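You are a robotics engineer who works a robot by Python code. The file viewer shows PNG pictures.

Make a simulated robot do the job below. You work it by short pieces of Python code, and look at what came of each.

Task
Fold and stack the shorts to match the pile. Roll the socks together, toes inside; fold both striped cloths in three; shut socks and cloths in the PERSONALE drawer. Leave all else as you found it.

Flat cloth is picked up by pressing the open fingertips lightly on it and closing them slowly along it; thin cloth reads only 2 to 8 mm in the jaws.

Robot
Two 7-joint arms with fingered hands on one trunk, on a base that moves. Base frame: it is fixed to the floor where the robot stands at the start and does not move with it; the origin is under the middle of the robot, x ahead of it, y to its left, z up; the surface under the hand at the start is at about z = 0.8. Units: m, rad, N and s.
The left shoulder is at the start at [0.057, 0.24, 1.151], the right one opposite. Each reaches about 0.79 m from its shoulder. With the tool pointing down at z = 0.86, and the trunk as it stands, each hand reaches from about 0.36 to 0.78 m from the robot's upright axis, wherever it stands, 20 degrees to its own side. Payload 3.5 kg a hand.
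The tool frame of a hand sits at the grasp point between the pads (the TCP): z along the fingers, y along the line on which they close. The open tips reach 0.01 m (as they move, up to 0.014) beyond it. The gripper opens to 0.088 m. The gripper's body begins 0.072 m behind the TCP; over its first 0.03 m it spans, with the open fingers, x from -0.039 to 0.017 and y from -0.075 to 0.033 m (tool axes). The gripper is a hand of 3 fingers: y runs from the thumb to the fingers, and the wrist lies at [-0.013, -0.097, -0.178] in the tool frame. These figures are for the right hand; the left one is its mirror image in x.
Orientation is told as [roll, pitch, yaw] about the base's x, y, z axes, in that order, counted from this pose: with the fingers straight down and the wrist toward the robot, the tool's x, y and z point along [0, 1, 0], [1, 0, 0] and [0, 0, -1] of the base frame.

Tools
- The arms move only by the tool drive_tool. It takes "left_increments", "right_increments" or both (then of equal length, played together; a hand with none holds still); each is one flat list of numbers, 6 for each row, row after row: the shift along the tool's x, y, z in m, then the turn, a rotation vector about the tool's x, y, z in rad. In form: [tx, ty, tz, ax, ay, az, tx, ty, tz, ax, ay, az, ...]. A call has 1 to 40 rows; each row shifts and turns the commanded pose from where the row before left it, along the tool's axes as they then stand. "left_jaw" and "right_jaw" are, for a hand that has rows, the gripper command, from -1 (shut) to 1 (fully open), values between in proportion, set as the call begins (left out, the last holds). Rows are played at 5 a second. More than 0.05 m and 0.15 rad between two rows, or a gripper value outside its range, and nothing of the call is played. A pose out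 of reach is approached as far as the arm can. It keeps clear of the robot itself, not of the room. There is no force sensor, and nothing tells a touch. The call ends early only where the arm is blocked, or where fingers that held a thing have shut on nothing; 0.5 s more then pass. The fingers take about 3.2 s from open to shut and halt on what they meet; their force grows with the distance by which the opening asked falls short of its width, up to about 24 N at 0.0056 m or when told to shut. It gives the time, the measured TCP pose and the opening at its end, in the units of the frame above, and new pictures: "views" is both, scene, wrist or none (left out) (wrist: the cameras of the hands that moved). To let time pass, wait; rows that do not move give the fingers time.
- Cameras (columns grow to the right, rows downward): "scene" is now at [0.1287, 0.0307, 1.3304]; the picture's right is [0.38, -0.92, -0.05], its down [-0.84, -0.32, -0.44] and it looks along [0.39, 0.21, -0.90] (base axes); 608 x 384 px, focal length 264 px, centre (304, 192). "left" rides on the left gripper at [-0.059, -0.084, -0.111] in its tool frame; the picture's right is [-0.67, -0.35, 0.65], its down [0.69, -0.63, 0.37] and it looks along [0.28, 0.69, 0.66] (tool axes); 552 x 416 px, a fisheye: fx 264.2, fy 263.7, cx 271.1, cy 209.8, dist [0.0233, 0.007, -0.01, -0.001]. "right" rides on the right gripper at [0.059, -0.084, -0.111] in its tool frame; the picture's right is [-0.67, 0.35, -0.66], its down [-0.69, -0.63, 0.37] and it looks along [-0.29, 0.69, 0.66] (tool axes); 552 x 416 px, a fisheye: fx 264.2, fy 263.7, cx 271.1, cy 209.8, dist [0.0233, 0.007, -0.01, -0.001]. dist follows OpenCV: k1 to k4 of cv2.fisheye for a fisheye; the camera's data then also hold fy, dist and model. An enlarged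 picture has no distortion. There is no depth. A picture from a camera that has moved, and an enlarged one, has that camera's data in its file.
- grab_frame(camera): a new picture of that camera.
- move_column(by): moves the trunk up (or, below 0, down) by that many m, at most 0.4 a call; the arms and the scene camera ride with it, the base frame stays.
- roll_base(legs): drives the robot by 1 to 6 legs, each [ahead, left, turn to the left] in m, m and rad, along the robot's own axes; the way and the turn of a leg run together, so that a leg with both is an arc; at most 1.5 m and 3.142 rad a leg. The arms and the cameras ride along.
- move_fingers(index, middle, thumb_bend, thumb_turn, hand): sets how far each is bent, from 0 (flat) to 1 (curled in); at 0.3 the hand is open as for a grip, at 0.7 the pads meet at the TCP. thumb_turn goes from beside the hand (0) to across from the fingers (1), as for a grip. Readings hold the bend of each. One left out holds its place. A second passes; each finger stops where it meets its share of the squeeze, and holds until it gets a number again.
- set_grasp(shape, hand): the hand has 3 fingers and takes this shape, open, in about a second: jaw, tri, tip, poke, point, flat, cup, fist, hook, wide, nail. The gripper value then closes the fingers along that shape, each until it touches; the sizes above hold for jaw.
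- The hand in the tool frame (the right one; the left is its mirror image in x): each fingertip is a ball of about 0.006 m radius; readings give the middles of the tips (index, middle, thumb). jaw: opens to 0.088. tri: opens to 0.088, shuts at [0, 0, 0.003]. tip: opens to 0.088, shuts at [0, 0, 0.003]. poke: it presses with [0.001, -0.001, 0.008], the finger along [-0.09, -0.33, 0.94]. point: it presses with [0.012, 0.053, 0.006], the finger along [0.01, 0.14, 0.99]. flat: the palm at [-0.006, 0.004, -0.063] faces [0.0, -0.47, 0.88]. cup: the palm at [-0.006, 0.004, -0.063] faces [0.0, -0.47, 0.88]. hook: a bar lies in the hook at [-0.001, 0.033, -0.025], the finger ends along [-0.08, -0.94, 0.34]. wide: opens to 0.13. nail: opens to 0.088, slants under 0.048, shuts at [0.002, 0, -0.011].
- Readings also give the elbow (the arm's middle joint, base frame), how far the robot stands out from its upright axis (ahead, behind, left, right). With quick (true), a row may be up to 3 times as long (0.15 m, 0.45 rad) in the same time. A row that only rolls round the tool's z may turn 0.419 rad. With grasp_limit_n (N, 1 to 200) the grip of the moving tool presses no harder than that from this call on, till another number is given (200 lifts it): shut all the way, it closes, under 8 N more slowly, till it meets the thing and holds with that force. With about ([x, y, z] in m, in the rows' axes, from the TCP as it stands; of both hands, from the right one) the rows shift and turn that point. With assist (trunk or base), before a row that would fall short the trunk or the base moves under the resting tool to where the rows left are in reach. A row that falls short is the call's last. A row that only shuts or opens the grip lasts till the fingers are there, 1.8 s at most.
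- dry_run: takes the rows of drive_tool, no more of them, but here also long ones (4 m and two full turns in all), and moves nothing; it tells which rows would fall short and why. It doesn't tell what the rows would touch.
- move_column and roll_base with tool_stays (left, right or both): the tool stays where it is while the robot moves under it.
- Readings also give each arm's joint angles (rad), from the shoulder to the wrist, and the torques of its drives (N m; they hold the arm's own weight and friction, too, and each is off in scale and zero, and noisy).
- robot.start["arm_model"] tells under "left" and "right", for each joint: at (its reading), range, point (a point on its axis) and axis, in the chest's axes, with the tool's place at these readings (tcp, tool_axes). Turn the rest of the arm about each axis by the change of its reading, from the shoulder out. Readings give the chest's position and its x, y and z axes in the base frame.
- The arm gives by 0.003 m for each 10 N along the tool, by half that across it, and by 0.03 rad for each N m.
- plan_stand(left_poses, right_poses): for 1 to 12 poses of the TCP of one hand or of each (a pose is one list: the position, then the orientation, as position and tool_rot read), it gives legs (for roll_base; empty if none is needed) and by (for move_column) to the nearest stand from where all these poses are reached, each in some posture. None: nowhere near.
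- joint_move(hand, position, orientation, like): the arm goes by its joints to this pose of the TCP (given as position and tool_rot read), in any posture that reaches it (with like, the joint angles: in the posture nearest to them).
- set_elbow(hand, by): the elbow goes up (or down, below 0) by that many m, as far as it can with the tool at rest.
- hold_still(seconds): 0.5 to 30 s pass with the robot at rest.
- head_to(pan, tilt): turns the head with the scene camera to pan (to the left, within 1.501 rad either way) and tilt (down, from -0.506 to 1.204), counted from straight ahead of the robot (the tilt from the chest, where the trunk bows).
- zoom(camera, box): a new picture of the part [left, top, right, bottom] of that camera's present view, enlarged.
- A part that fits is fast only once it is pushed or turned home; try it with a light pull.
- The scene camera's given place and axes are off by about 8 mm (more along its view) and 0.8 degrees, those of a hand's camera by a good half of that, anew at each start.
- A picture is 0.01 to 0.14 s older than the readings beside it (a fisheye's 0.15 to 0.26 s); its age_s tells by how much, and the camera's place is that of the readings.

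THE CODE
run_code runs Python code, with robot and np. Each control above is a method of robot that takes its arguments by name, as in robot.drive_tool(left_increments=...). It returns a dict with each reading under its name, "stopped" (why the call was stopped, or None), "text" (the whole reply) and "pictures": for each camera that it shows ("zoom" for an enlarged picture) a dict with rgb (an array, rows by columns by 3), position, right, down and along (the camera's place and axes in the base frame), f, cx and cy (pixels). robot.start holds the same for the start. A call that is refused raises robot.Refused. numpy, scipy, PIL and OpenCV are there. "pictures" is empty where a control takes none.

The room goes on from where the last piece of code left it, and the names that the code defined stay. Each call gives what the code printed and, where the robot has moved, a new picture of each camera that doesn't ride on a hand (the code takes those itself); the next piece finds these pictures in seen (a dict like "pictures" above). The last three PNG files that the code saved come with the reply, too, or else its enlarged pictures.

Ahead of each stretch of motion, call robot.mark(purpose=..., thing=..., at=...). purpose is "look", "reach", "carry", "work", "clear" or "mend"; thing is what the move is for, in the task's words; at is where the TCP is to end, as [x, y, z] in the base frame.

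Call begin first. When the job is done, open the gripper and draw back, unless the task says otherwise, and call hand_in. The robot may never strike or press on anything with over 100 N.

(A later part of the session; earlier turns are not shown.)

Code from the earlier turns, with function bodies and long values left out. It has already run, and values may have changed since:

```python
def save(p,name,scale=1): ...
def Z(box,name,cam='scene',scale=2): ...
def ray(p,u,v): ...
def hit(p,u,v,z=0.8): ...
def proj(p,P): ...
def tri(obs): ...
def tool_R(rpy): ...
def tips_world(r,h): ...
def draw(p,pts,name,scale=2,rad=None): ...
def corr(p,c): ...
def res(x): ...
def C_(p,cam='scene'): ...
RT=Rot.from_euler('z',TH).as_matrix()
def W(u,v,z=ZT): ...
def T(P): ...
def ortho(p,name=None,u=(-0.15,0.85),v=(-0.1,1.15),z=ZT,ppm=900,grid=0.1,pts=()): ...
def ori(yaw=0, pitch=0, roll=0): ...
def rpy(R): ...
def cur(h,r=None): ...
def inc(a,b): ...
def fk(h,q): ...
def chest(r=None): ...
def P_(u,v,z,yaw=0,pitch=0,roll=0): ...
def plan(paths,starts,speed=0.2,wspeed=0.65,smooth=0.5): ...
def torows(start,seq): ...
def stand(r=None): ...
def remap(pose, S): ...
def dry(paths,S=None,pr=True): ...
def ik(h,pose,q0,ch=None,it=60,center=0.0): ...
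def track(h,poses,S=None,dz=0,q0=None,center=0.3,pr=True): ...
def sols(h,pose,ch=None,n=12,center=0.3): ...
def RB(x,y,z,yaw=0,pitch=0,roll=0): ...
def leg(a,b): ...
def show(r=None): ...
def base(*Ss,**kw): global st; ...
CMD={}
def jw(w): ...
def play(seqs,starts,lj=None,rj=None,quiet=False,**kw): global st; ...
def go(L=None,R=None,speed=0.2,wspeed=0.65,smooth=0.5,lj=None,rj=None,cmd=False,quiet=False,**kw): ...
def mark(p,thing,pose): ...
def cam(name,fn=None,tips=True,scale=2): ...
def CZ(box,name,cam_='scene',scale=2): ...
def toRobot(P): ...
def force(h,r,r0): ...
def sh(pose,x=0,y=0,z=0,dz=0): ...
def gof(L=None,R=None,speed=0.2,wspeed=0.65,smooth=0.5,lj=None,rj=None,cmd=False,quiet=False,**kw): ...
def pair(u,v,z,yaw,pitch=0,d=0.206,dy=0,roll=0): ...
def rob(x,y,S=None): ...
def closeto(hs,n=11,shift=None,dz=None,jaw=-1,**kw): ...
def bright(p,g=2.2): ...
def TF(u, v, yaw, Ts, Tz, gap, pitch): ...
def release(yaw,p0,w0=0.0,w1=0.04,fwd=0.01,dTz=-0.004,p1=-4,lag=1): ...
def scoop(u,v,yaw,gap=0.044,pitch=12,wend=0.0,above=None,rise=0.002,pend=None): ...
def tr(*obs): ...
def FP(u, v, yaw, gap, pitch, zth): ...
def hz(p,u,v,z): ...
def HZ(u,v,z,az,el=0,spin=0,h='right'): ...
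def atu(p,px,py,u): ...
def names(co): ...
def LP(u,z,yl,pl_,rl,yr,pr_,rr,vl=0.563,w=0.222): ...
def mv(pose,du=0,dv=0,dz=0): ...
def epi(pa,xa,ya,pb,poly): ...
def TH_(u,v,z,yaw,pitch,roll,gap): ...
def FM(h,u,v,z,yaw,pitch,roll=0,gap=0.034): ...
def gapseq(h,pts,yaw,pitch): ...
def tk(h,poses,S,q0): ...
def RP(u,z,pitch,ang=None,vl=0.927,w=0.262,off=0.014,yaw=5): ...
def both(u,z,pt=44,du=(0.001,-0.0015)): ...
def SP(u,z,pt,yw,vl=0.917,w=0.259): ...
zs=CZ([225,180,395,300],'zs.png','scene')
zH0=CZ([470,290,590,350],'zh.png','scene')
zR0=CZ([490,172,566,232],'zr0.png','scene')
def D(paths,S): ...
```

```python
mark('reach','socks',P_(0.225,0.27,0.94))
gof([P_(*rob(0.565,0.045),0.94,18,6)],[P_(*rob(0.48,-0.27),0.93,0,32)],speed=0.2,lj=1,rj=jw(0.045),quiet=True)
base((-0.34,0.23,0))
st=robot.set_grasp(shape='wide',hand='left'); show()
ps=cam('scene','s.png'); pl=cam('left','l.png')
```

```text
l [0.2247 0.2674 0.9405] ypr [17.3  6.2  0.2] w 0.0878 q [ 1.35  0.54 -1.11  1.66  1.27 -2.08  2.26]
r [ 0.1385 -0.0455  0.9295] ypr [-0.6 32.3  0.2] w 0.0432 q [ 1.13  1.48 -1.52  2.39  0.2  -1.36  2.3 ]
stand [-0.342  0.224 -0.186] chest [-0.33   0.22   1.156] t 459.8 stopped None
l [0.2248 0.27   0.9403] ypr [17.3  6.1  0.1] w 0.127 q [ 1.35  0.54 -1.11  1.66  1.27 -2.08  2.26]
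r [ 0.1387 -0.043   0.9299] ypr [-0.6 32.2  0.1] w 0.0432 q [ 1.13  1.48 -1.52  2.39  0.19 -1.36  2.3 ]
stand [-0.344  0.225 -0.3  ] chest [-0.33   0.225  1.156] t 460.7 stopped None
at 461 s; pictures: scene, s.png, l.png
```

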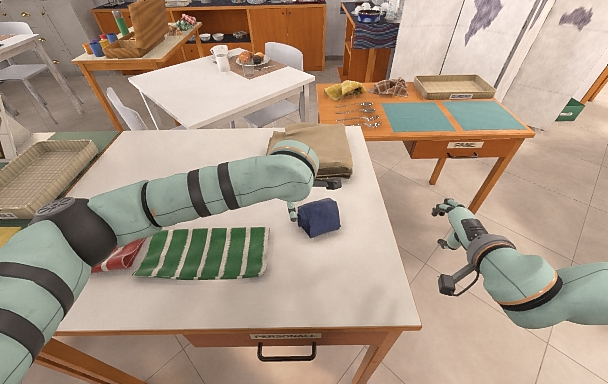

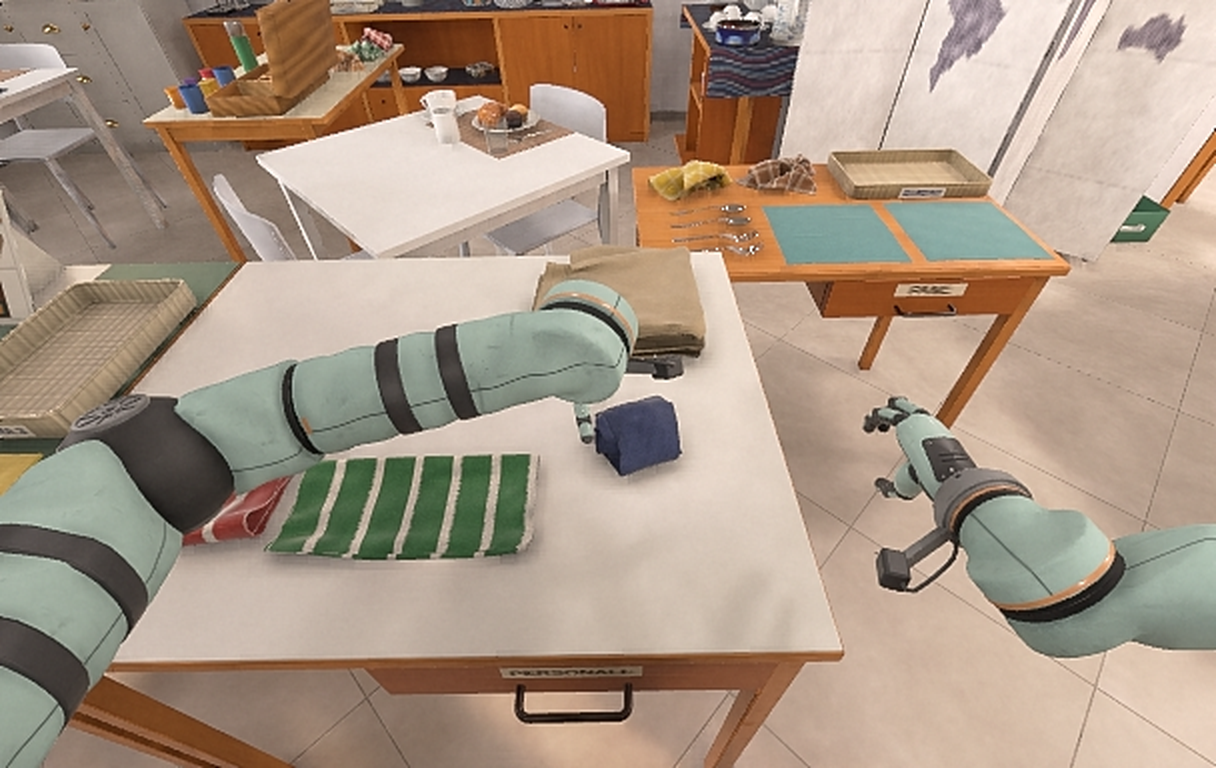

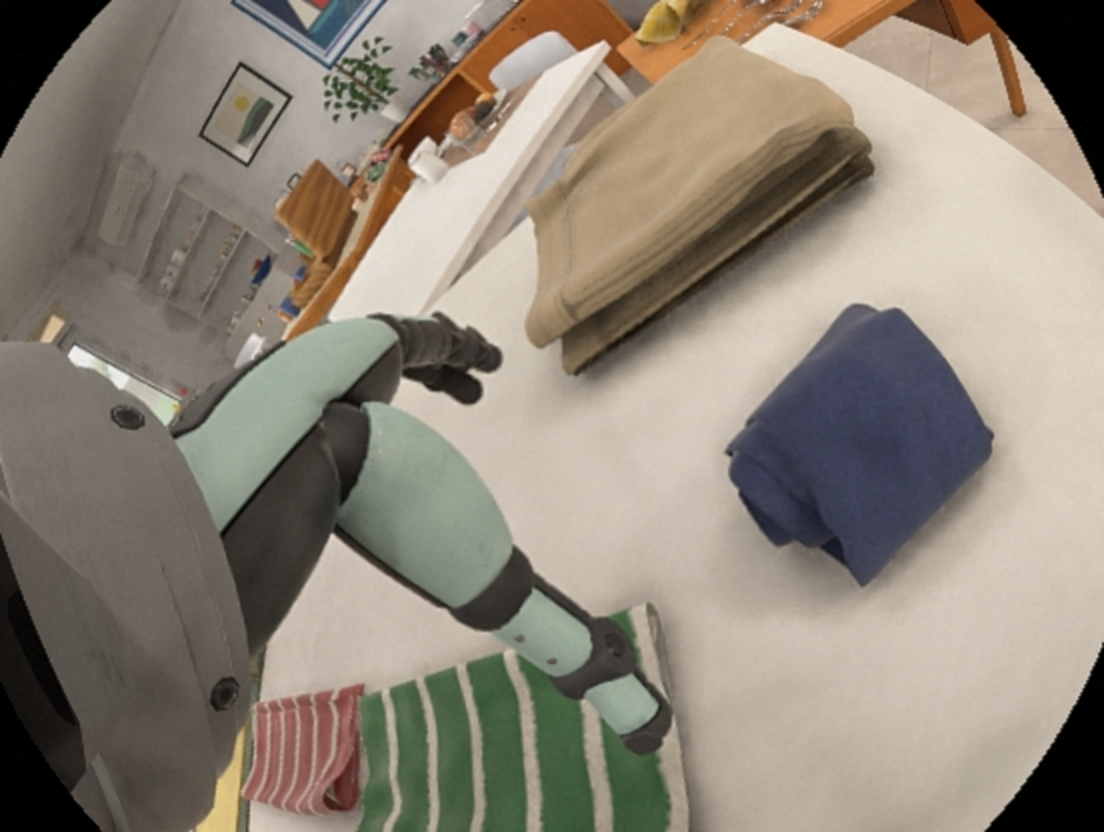

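```python
print('table corner',hz(ps,843,653,0.8),hz(ps,300,659,0.8))
zH1=CZ([245,322,329,372],'zh.png','scene')
zR1=CZ([284,186,354,246],'zr1.png','scene')
zl=CZ([350,140,510,300],'zl.png','left')
```

```text
table corner [-0.003  0.     0.8  ] [-0.002  0.538  0.8  ]
at 461 s; pictures: zh.png, zr1.png, zl.png
```

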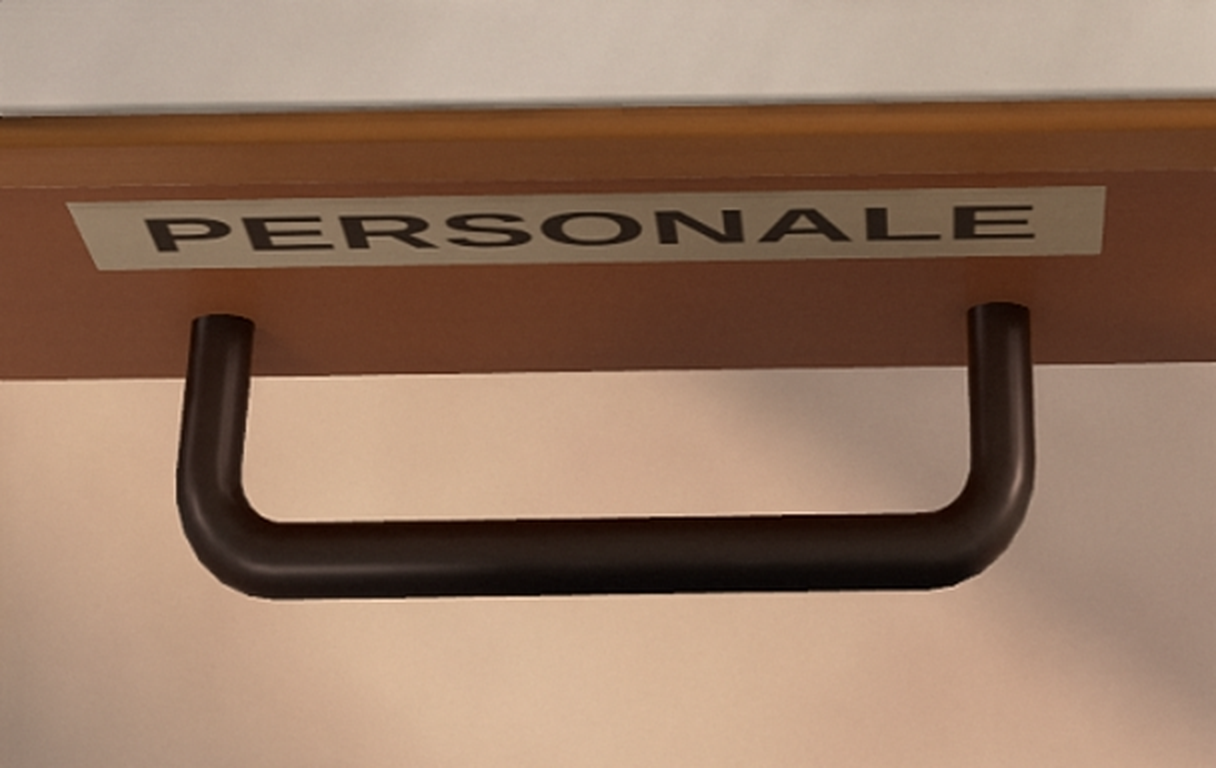

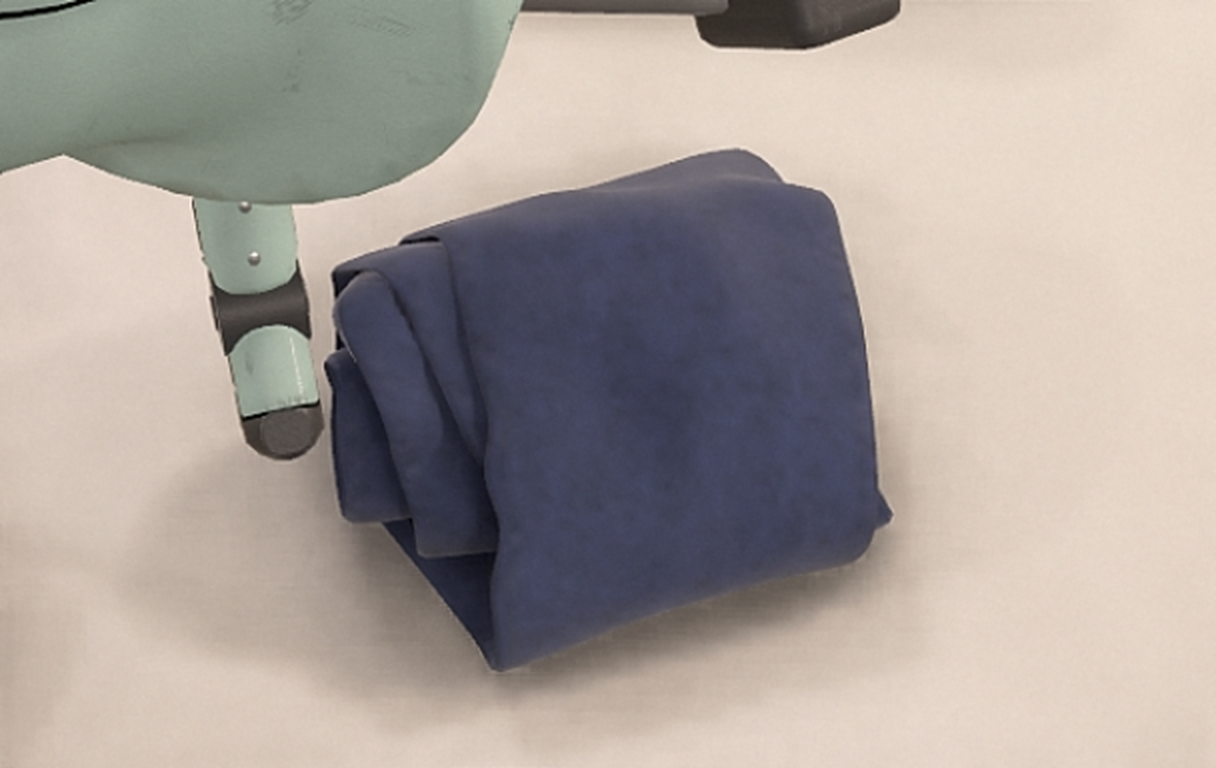

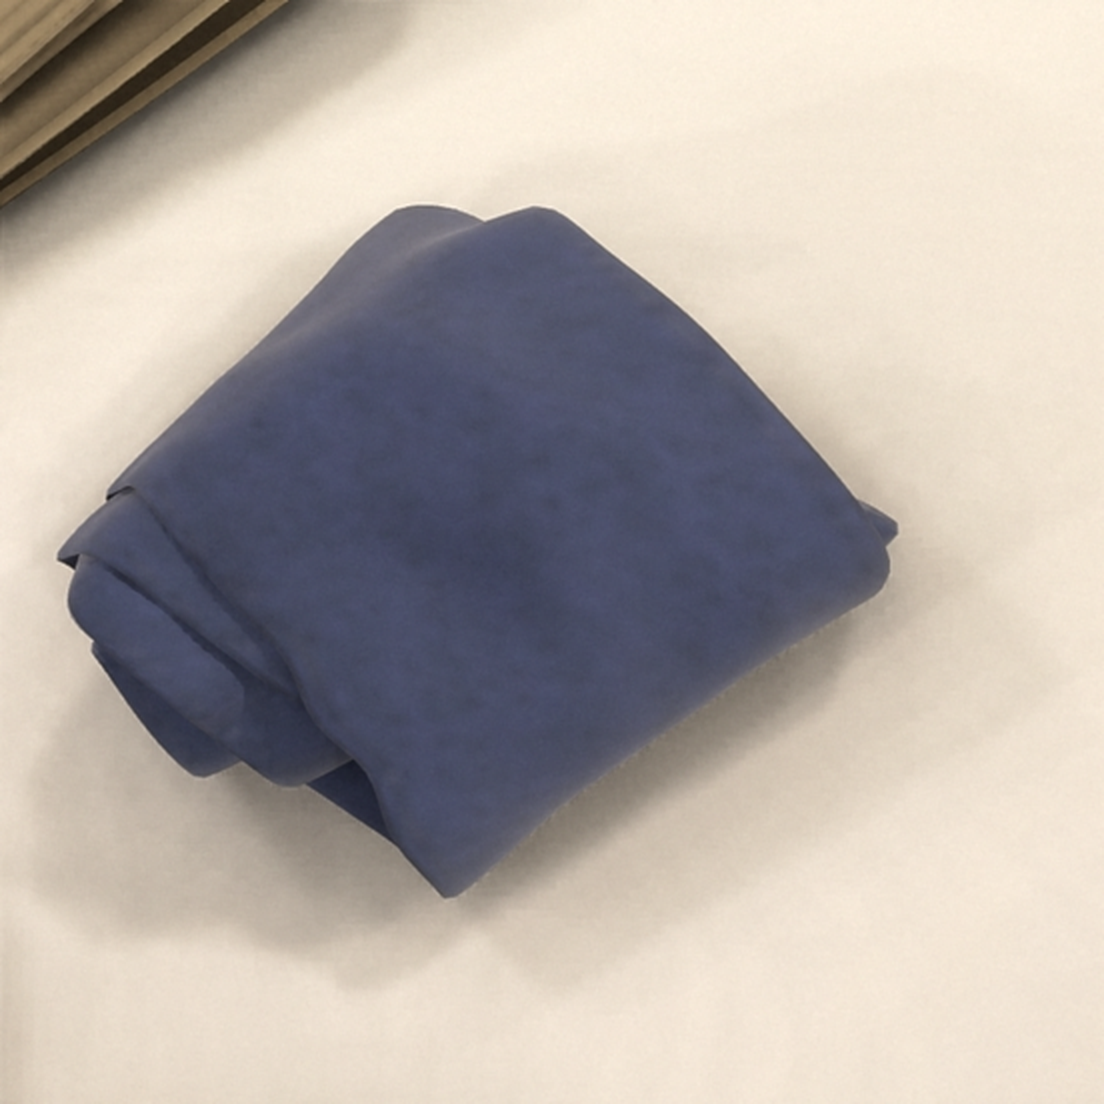

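```python
print('near-left',tr((zl,450,897),(zR1,499,670)),'near-right tip',tr((zl,897,525),(zR1,892,514)),tr((zl,885,585),(zR1,868,555)))
print('top-right',tr((zl,540,207),(zR1,824,190)),'far-right',tr((zl,410,207),(zR1,738,149)),'far-left',tr((zl,108,494),(zR1,401,241)),tr((zl,57,557),(zR1,333,272)))
print('top-left',tr((zl,130,487),(zR1,440,239)),'cuff end',hz(zR0,343,491,0.802))
print('label',tr((zH0,412,283),(zH1,66,202)),tr((zH0,1115,280),(zH1,1106,186)),tr((zH0,343,336),(zH1,99,269)))
print('posts',tr((zH0,343,378),(zH1,223,322)),tr((zH0,870,377),(zH1,998,309)))
pz=tr((zH0,343,378),(zH1,223,322))[0][2]
print('bar',[hz(zH1,600,y,z) for y in (518,556,594) for z in (pz,)],hz(zH0,700,530,pz),'plate bottom',atu(zH1,600,371,-0.001))
```

```text
near-left (array([0.207, 0.216, 0.808]), array([0.0016, 0.0016])) near-right tip (array([0.24 , 0.135, 0.812]), array([0.0015, 0.0015])) (array([0.234, 0.14 , 0.806]), array([0.0016, 0.0016]))
top-right (array([0.308, 0.144, 0.836]), array([0.0015, 0.0015])) far-right (array([0.333, 0.159, 0.824]), array([0.0005, 0.0005])) far-left (array([0.286, 0.233, 0.848]), array([0.0009, 0.0009])) (array([0.277, 0.247, 0.849]), array([0.0011, 0.0011]))
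top-left (array([0.276, 0.225, 0.86 ]), array([0.0015, 0.0015])) cuff end [0.253 0.238 0.802]
label (array([-0.001,  0.346,  0.762]), array([0.0004, 0.0004])) (array([-0.   ,  0.196,  0.761]), array([0.0003, 0.0003])) (array([-0.001,  0.346,  0.732]), array([0.0004, 0.0004]))
posts (array([0.   , 0.331, 0.704]), array([0.0006, 0.0006])) (array([0.   , 0.211, 0.704]), array([0.0004, 0.0004]))
bar [array([-0.028,  0.272,  0.704]), array([-0.033,  0.272,  0.704]), array([-0.037,  0.271,  0.704])] [-0.032  0.27   0.704] plate bottom [-0.001  0.274  0.679]
at 461 s; pictures: none, as the robot has not moved
```

```python
print(st['left_fingertips'])
def jww(w): return float(np.clip(-1+2*w/0.13,-1,1))
S0=P_(0.267,0.192,0.885,22,6); S1=P_(0.268,0.190,0.8150,23,6)
mark('reach','socks',S1)
gof([S0,S1],None,speed=[0.12,0.07],smooth=0.5,lj=jww(0.122),grasp_limit_n=8)
pl=cam('left','l.png'); pr_=cam('right'); 
print([T(x).round(4) for x in tips_world(st,'left')])
print(np.array(proj(pr_,W(0.268,0.19,0.83))))
```

```text
[[-0.0048, 0.0706, -0.011], [0.0091, 0.0697, -0.0102], [0.0006, -0.0696, -0.0121]]
l [0.2686 0.1894 0.8145] ypr [23.   6.1  0.3] w 0.1224 q [ 1.35  0.08 -1.25  0.89  0.92 -1.64  2.12]
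r [ 0.1386 -0.0435  0.9298] ypr [-0.7 32.2  0.1] w 0.0432 q [ 1.13  1.48 -1.52  2.39  0.19 -1.36  2.3 ]
stand [-0.344  0.225 -0.3  ] chest [-0.33   0.224  1.156] t 463.4 stopped None
err {'l': array([ 0.6, -0.6, -0.5])}
[array([0.3301, 0.2101, 0.8303]), array([0.325 , 0.2234, 0.8294]), array([0.2068, 0.1625, 0.8163])]
[ 50.2117 104.9324]
at 463 s; pictures: scene, l.png
```

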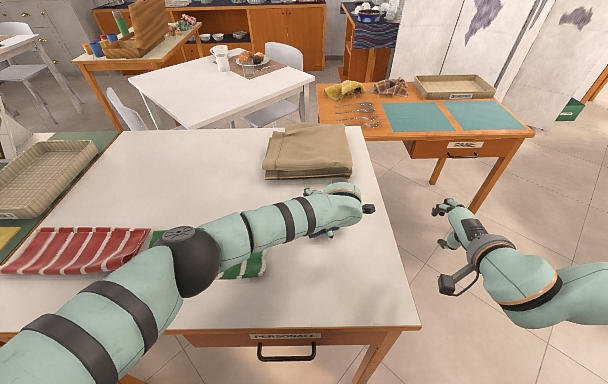

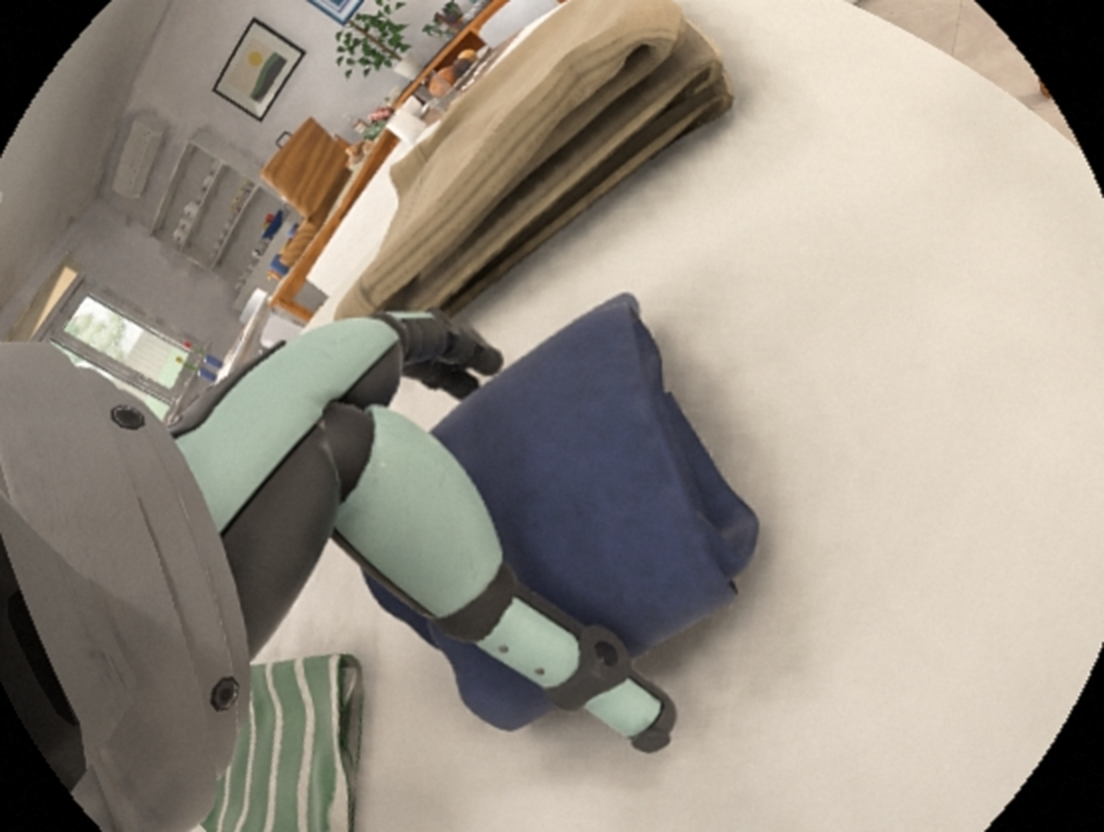

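```python
play({'left':[CMD['left']]*11},dict(CMD),lj=jww(0.052),grasp_limit_n=8)
pl=cam('left','l.png'); zr=CZ([10,60,110,150],'zr.png','right')
print([T(x).round(4) for x in tips_world(st,'left')], st['left_bend'])
```

```text
l [0.2686 0.1895 0.815 ] ypr [23.   6.2  0.2] w 0.0293 q [ 1.35  0.08 -1.25  0.89  0.92 -1.64  2.12]
r [ 0.1386 -0.0435  0.9298] ypr [-0.7 32.2  0.1] w 0.0432 q [ 1.13  1.48 -1.52  2.39  0.19 -1.36  2.3 ]
stand [-0.344  0.225 -0.3  ] chest [-0.33   0.224  1.156] t 467.5 stopped None
err {'l': array([ 0.6, -0.5,  0. ])}
[array([0.2876, 0.1917, 0.8145]), array([0.2818, 0.2052, 0.8126]), array([0.2441, 0.1795, 0.8095])] [0.59, 0.59, 0.53, 1.0]
at 468 s; pictures: scene, l.png, zr.png
```

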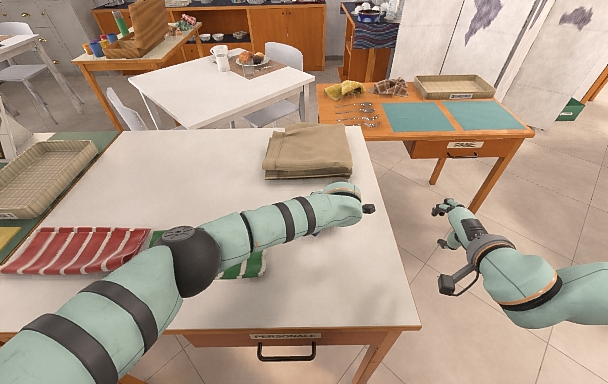

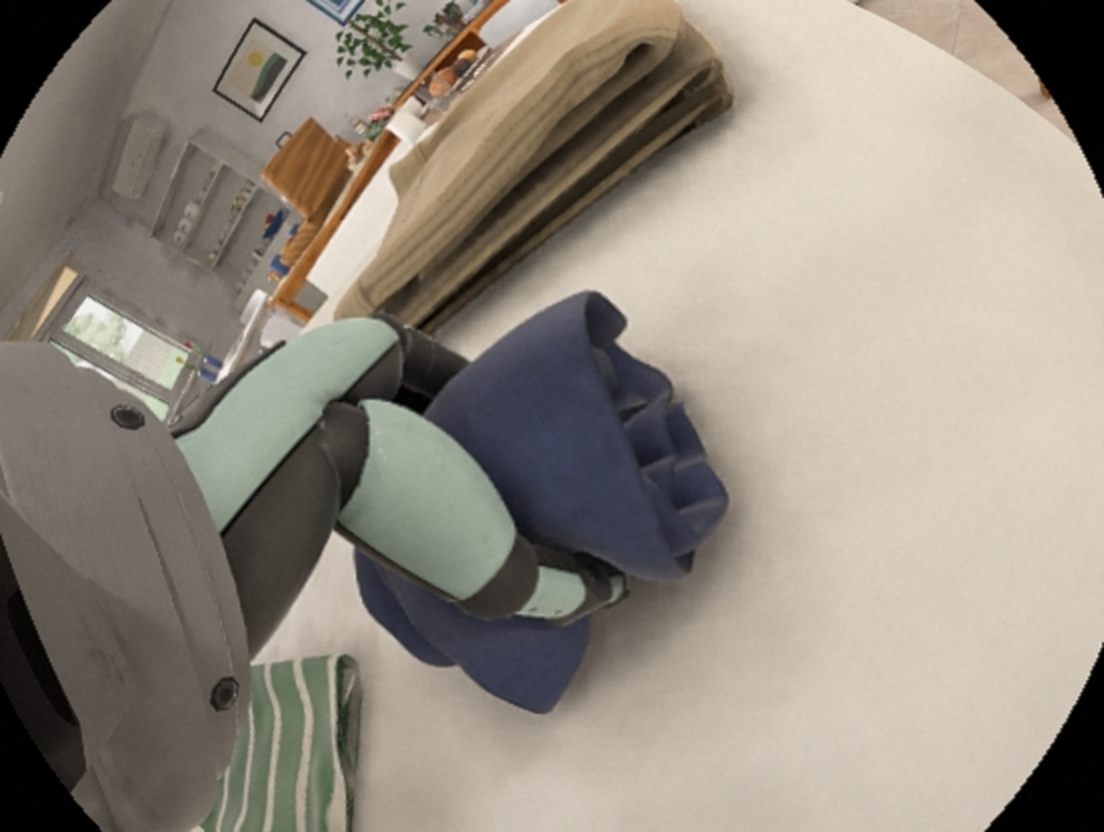

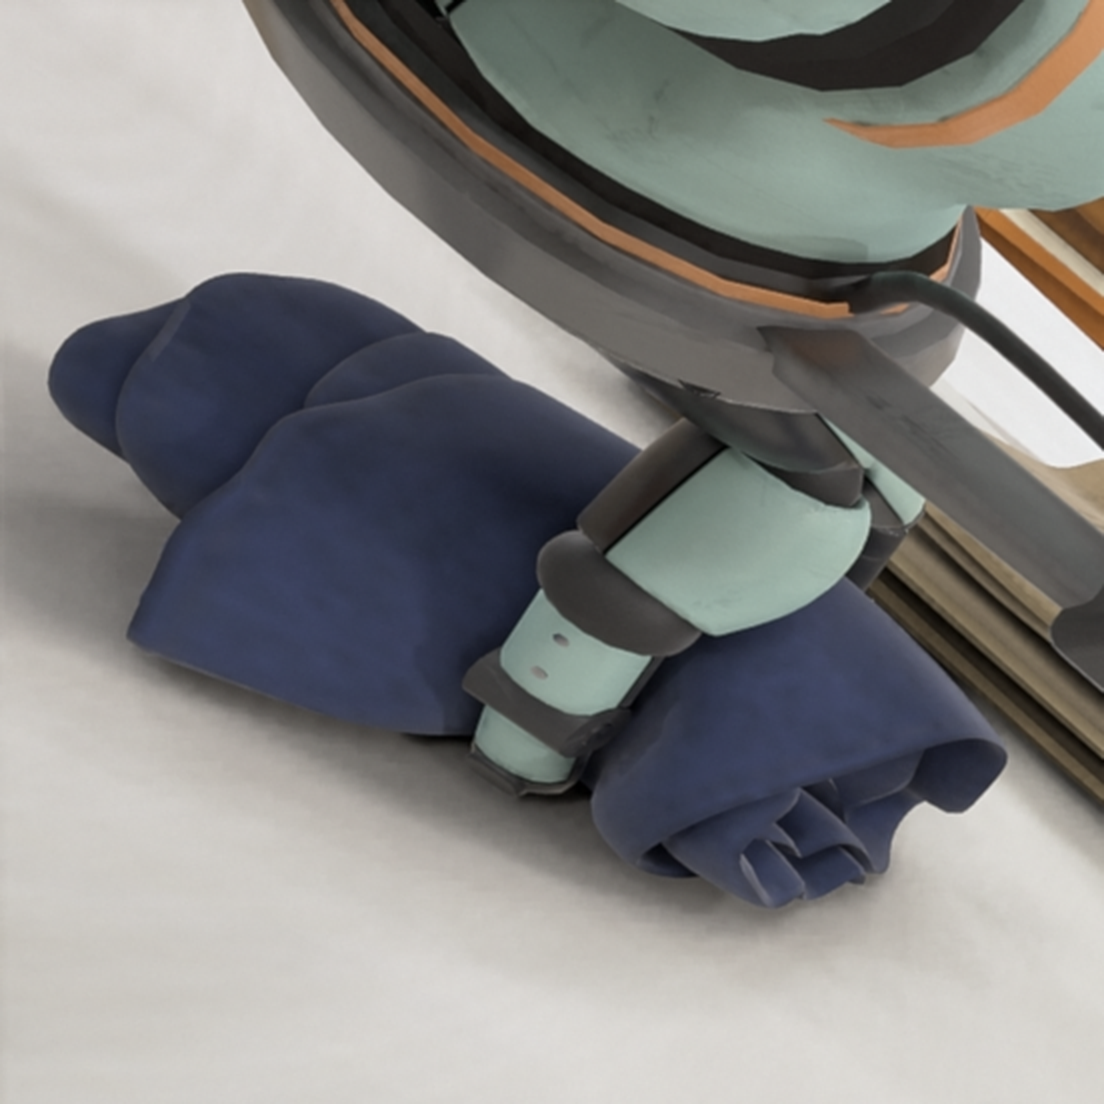

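```python
S2=P_(0.21,0.22,0.93,8,8)
mark('carry','socks',S2)
gof([P_(0.264,0.192,0.86,22,6),S2],None,speed=[0.07,0.14],smooth=0.5,cmd=True)
pl=cam('left','l.png'); pr_=cam('right','r.png')
```

```text
l [0.2096 0.2195 0.9303] ypr [ 8.2  8.1 -0.1] w 0.0247 q [ 1.36  0.45 -1.16  1.66  1.16 -1.98  2.18]
r [ 0.1388 -0.0434  0.9297] ypr [-0.7 32.2  0.1] w 0.0432 q [ 1.13  1.48 -1.52  2.39  0.19 -1.36  2.3 ]
stand [-0.344  0.225 -0.3  ] chest [-0.33   0.225  1.156] t 470.8 stopped None
err {'l': array([-0.4, -0.5,  0.3])}
at 471 s; pictures: scene, l.png, r.png
```

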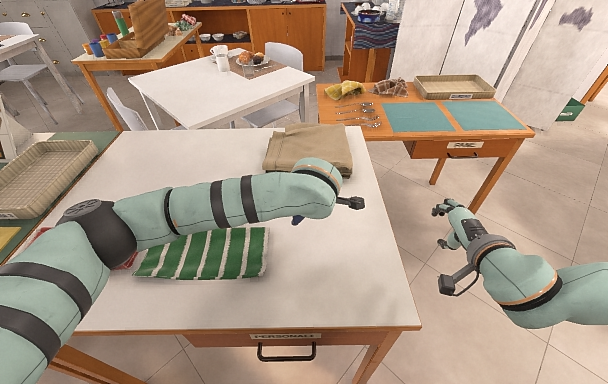

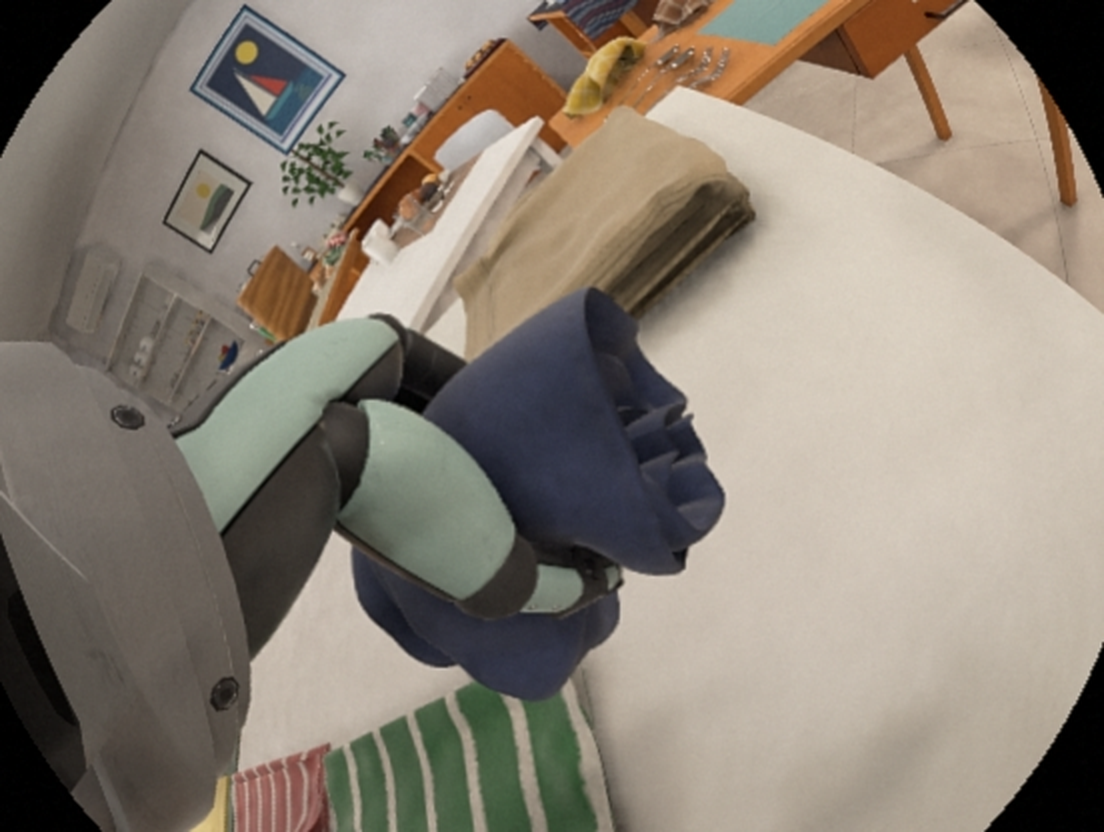

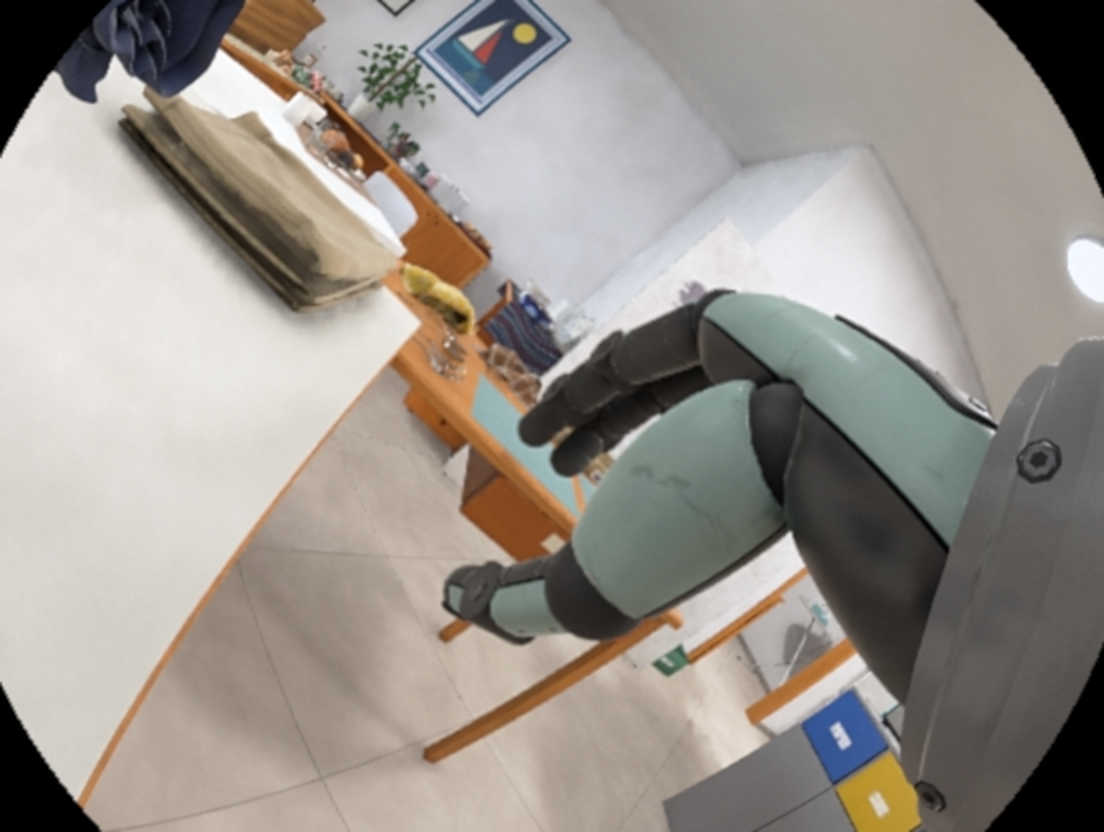

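```python
mark('reach','PERSONALE drawer',P_(-0.13,0.16,0.93))
base((-0.61,0.43,0))
H0=P_(-0.085,0.268,0.745,0,48)
mark('reach','PERSONALE drawer',H0)
gof(None,[H0],speed=0.18,rj=jw(0.034),smooth=0.6)
ps=cam('scene','s.png'); pr_=cam('right','r.png')
```

```text
l [-0.0541  0.4253  0.9297] ypr [8.5 8.1 0. ] w 0.0247 q [ 1.36  0.45 -1.16  1.66  1.16 -1.98  2.17]
r [-0.1238  0.1619  0.9296] ypr [-0.4 32.2  0.1] w 0.0432 q [ 1.13  1.48 -1.52  2.38  0.19 -1.36  2.3 ]
stand [-0.609  0.43   0.158] chest [-0.595  0.427  1.156] t 474.1 stopped None
l [-0.0542  0.4255  0.93  ] ypr [8.5 8.1 0. ] w 0.0247 q [ 1.36  0.45 -1.16  1.66  1.16 -1.99  2.18]
r [-0.0853  0.2684  0.7455] ypr [-0.3 48.   0.2] w 0.0336 q [ 0.83  0.72 -1.6   1.61 -0.35 -1.61  2.64]
stand [-0.609  0.43   0.043] chest [-0.594  0.428  1.155] t 476.7 stopped None
err {'r': array([-0.3,  0.4,  0.5])}
at 477 s; pictures: scene, s.png, r.png
```

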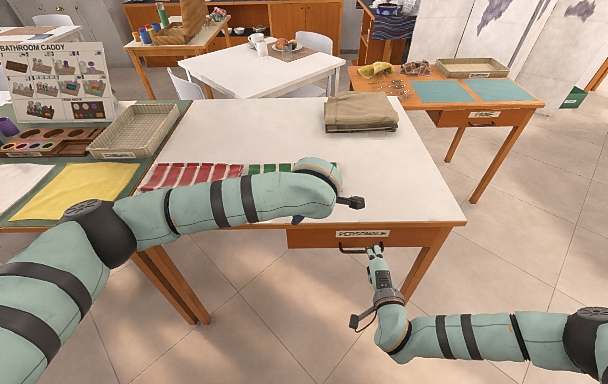

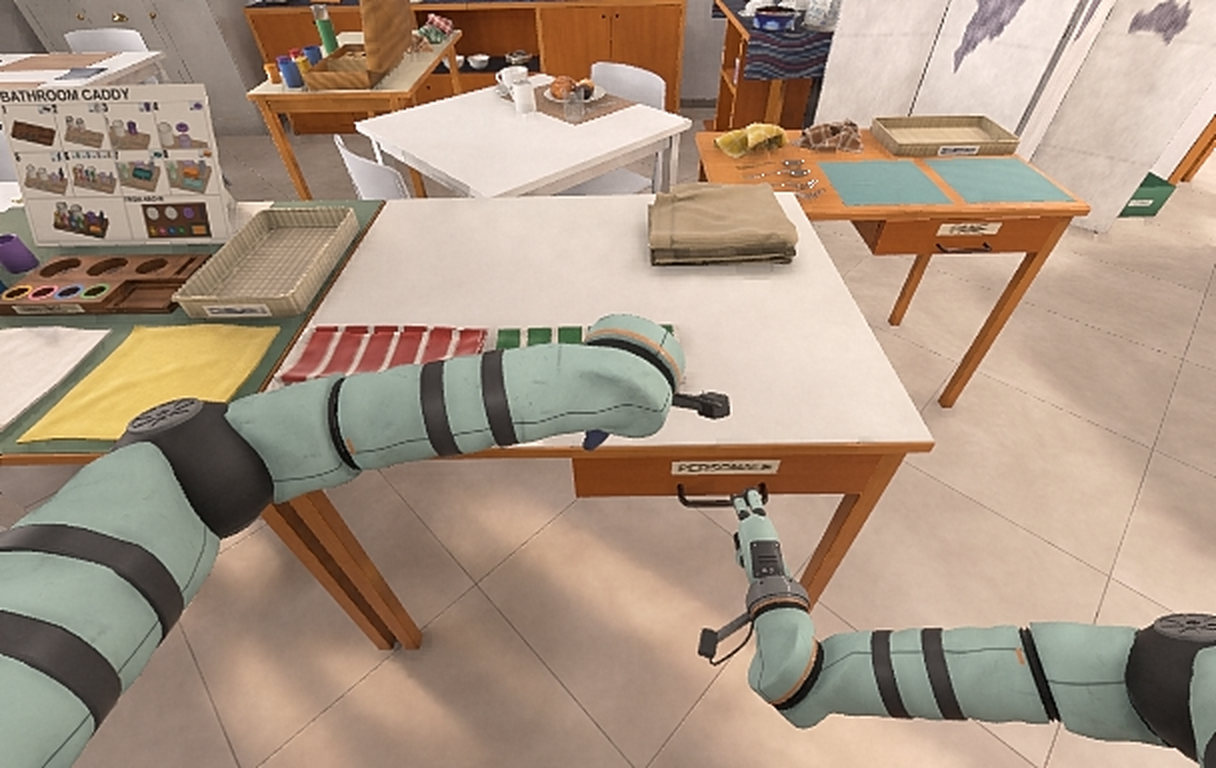

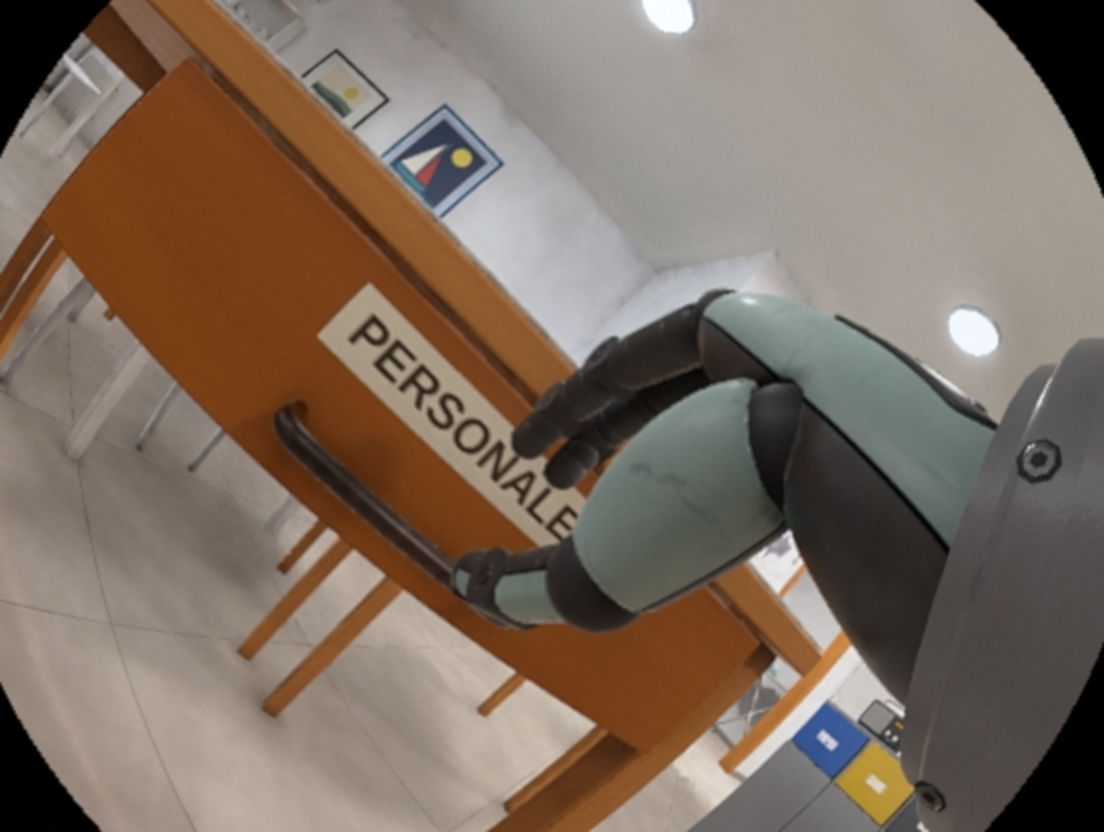

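```python
def uz(*obs):
    A=[];b=[]
    for p,x,y in obs:
        o=T(p['position']); r_=ray(p,x/2,y/2); r_=r_[1] if isinstance(r_,tuple) else r_; d=RT.T@r_
        n=np.array([-d[2],d[0]]); n/=np.linalg.norm(n); A.append(n); b.append(n@o[[0,2]])
    return np.linalg.lstsq(np.array(A),np.array(b),rcond=None)[0].round(4)
print('bar',uz((pr_,380,515),(zH1,600,556)),uz((pr_,340,483),(zH1,400,559)))
print('label corner',tr((pr_,371,284),(zH1,66,202)),tr((pr_,318,336),(zH1,99,269)))
print('plate',atu(pr_,190,60,0),atu(pr_,45,217,0),atu(pr_,640,750,0),atu(pr_,760,648,0))
```

```text
bar [-0.0325  0.7034] [-0.0323  0.7025]
label corner (array([-0.001,  0.346,  0.761]), array([0.0004, 0.0004])) (array([-0.001,  0.346,  0.731]), array([0.0001, 0.0001]))
plate [0.    0.483 0.772] [0.    0.485 0.677] [0.    0.065 0.674] [-0.     0.053  0.769]
at 477 s; pictures: none, as the robot has not moved
```

```python
H1=P_(-0.052,0.270,0.719,0,50); H2=P_(-0.029,0.270,0.700,0,50)
mark('reach','PERSONALE drawer',H2)
gof(None,[H1,H2],speed=[0.1,0.05],rj=jw(0.026),smooth=0.4,cmd=True,quiet=True)
closeto(['right'],n=5,grasp_limit_n=16)
zr=CZ([170,170,350,350],'zr.png','right')
print(st['right_joint torques'],[T(x).round(4) for x in tips_world(st,'right')])
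if st['right_grip_width']>0.002:
    H3=P_(-0.209,0.270,0.700,0,42)
    mark('work','PERSONALE drawer: open',H3)
    gof(None,[H3],speed=0.09,smooth=0.6,cmd=True)
    print(st['right_joint torques'])
ps=cam('scene','s.png'); pl=cam('left','l.png')
```

```text
l [-0.0537  0.4255  0.9297] ypr [8.5 8.1 0. ] w 0.0247 q [ 1.36  0.45 -1.16  1.66  1.16 -1.99  2.18]
r [-0.0281  0.2698  0.6987] ypr [-0.1 49.9  0. ] w 0.0 q [ 0.84  0.53 -1.6   1.16 -0.49 -1.41  2.77]
stand [-0.609  0.43   0.043] chest [-0.593  0.428  1.155] t 481.1 stopped None
err {'r': array([ 0.9, -0.2, -1.3])}
[10.84, 3.96, 4.23, 2.54, -0.86, -0.86, 0.08] [array([-0.0221,  0.276 ,  0.6993]), array([-0.0245,  0.2614,  0.7005]), array([-0.0306,  0.2697,  0.6925])]
at 481 s; pictures: scene, zr.png, s.png, l.png
```

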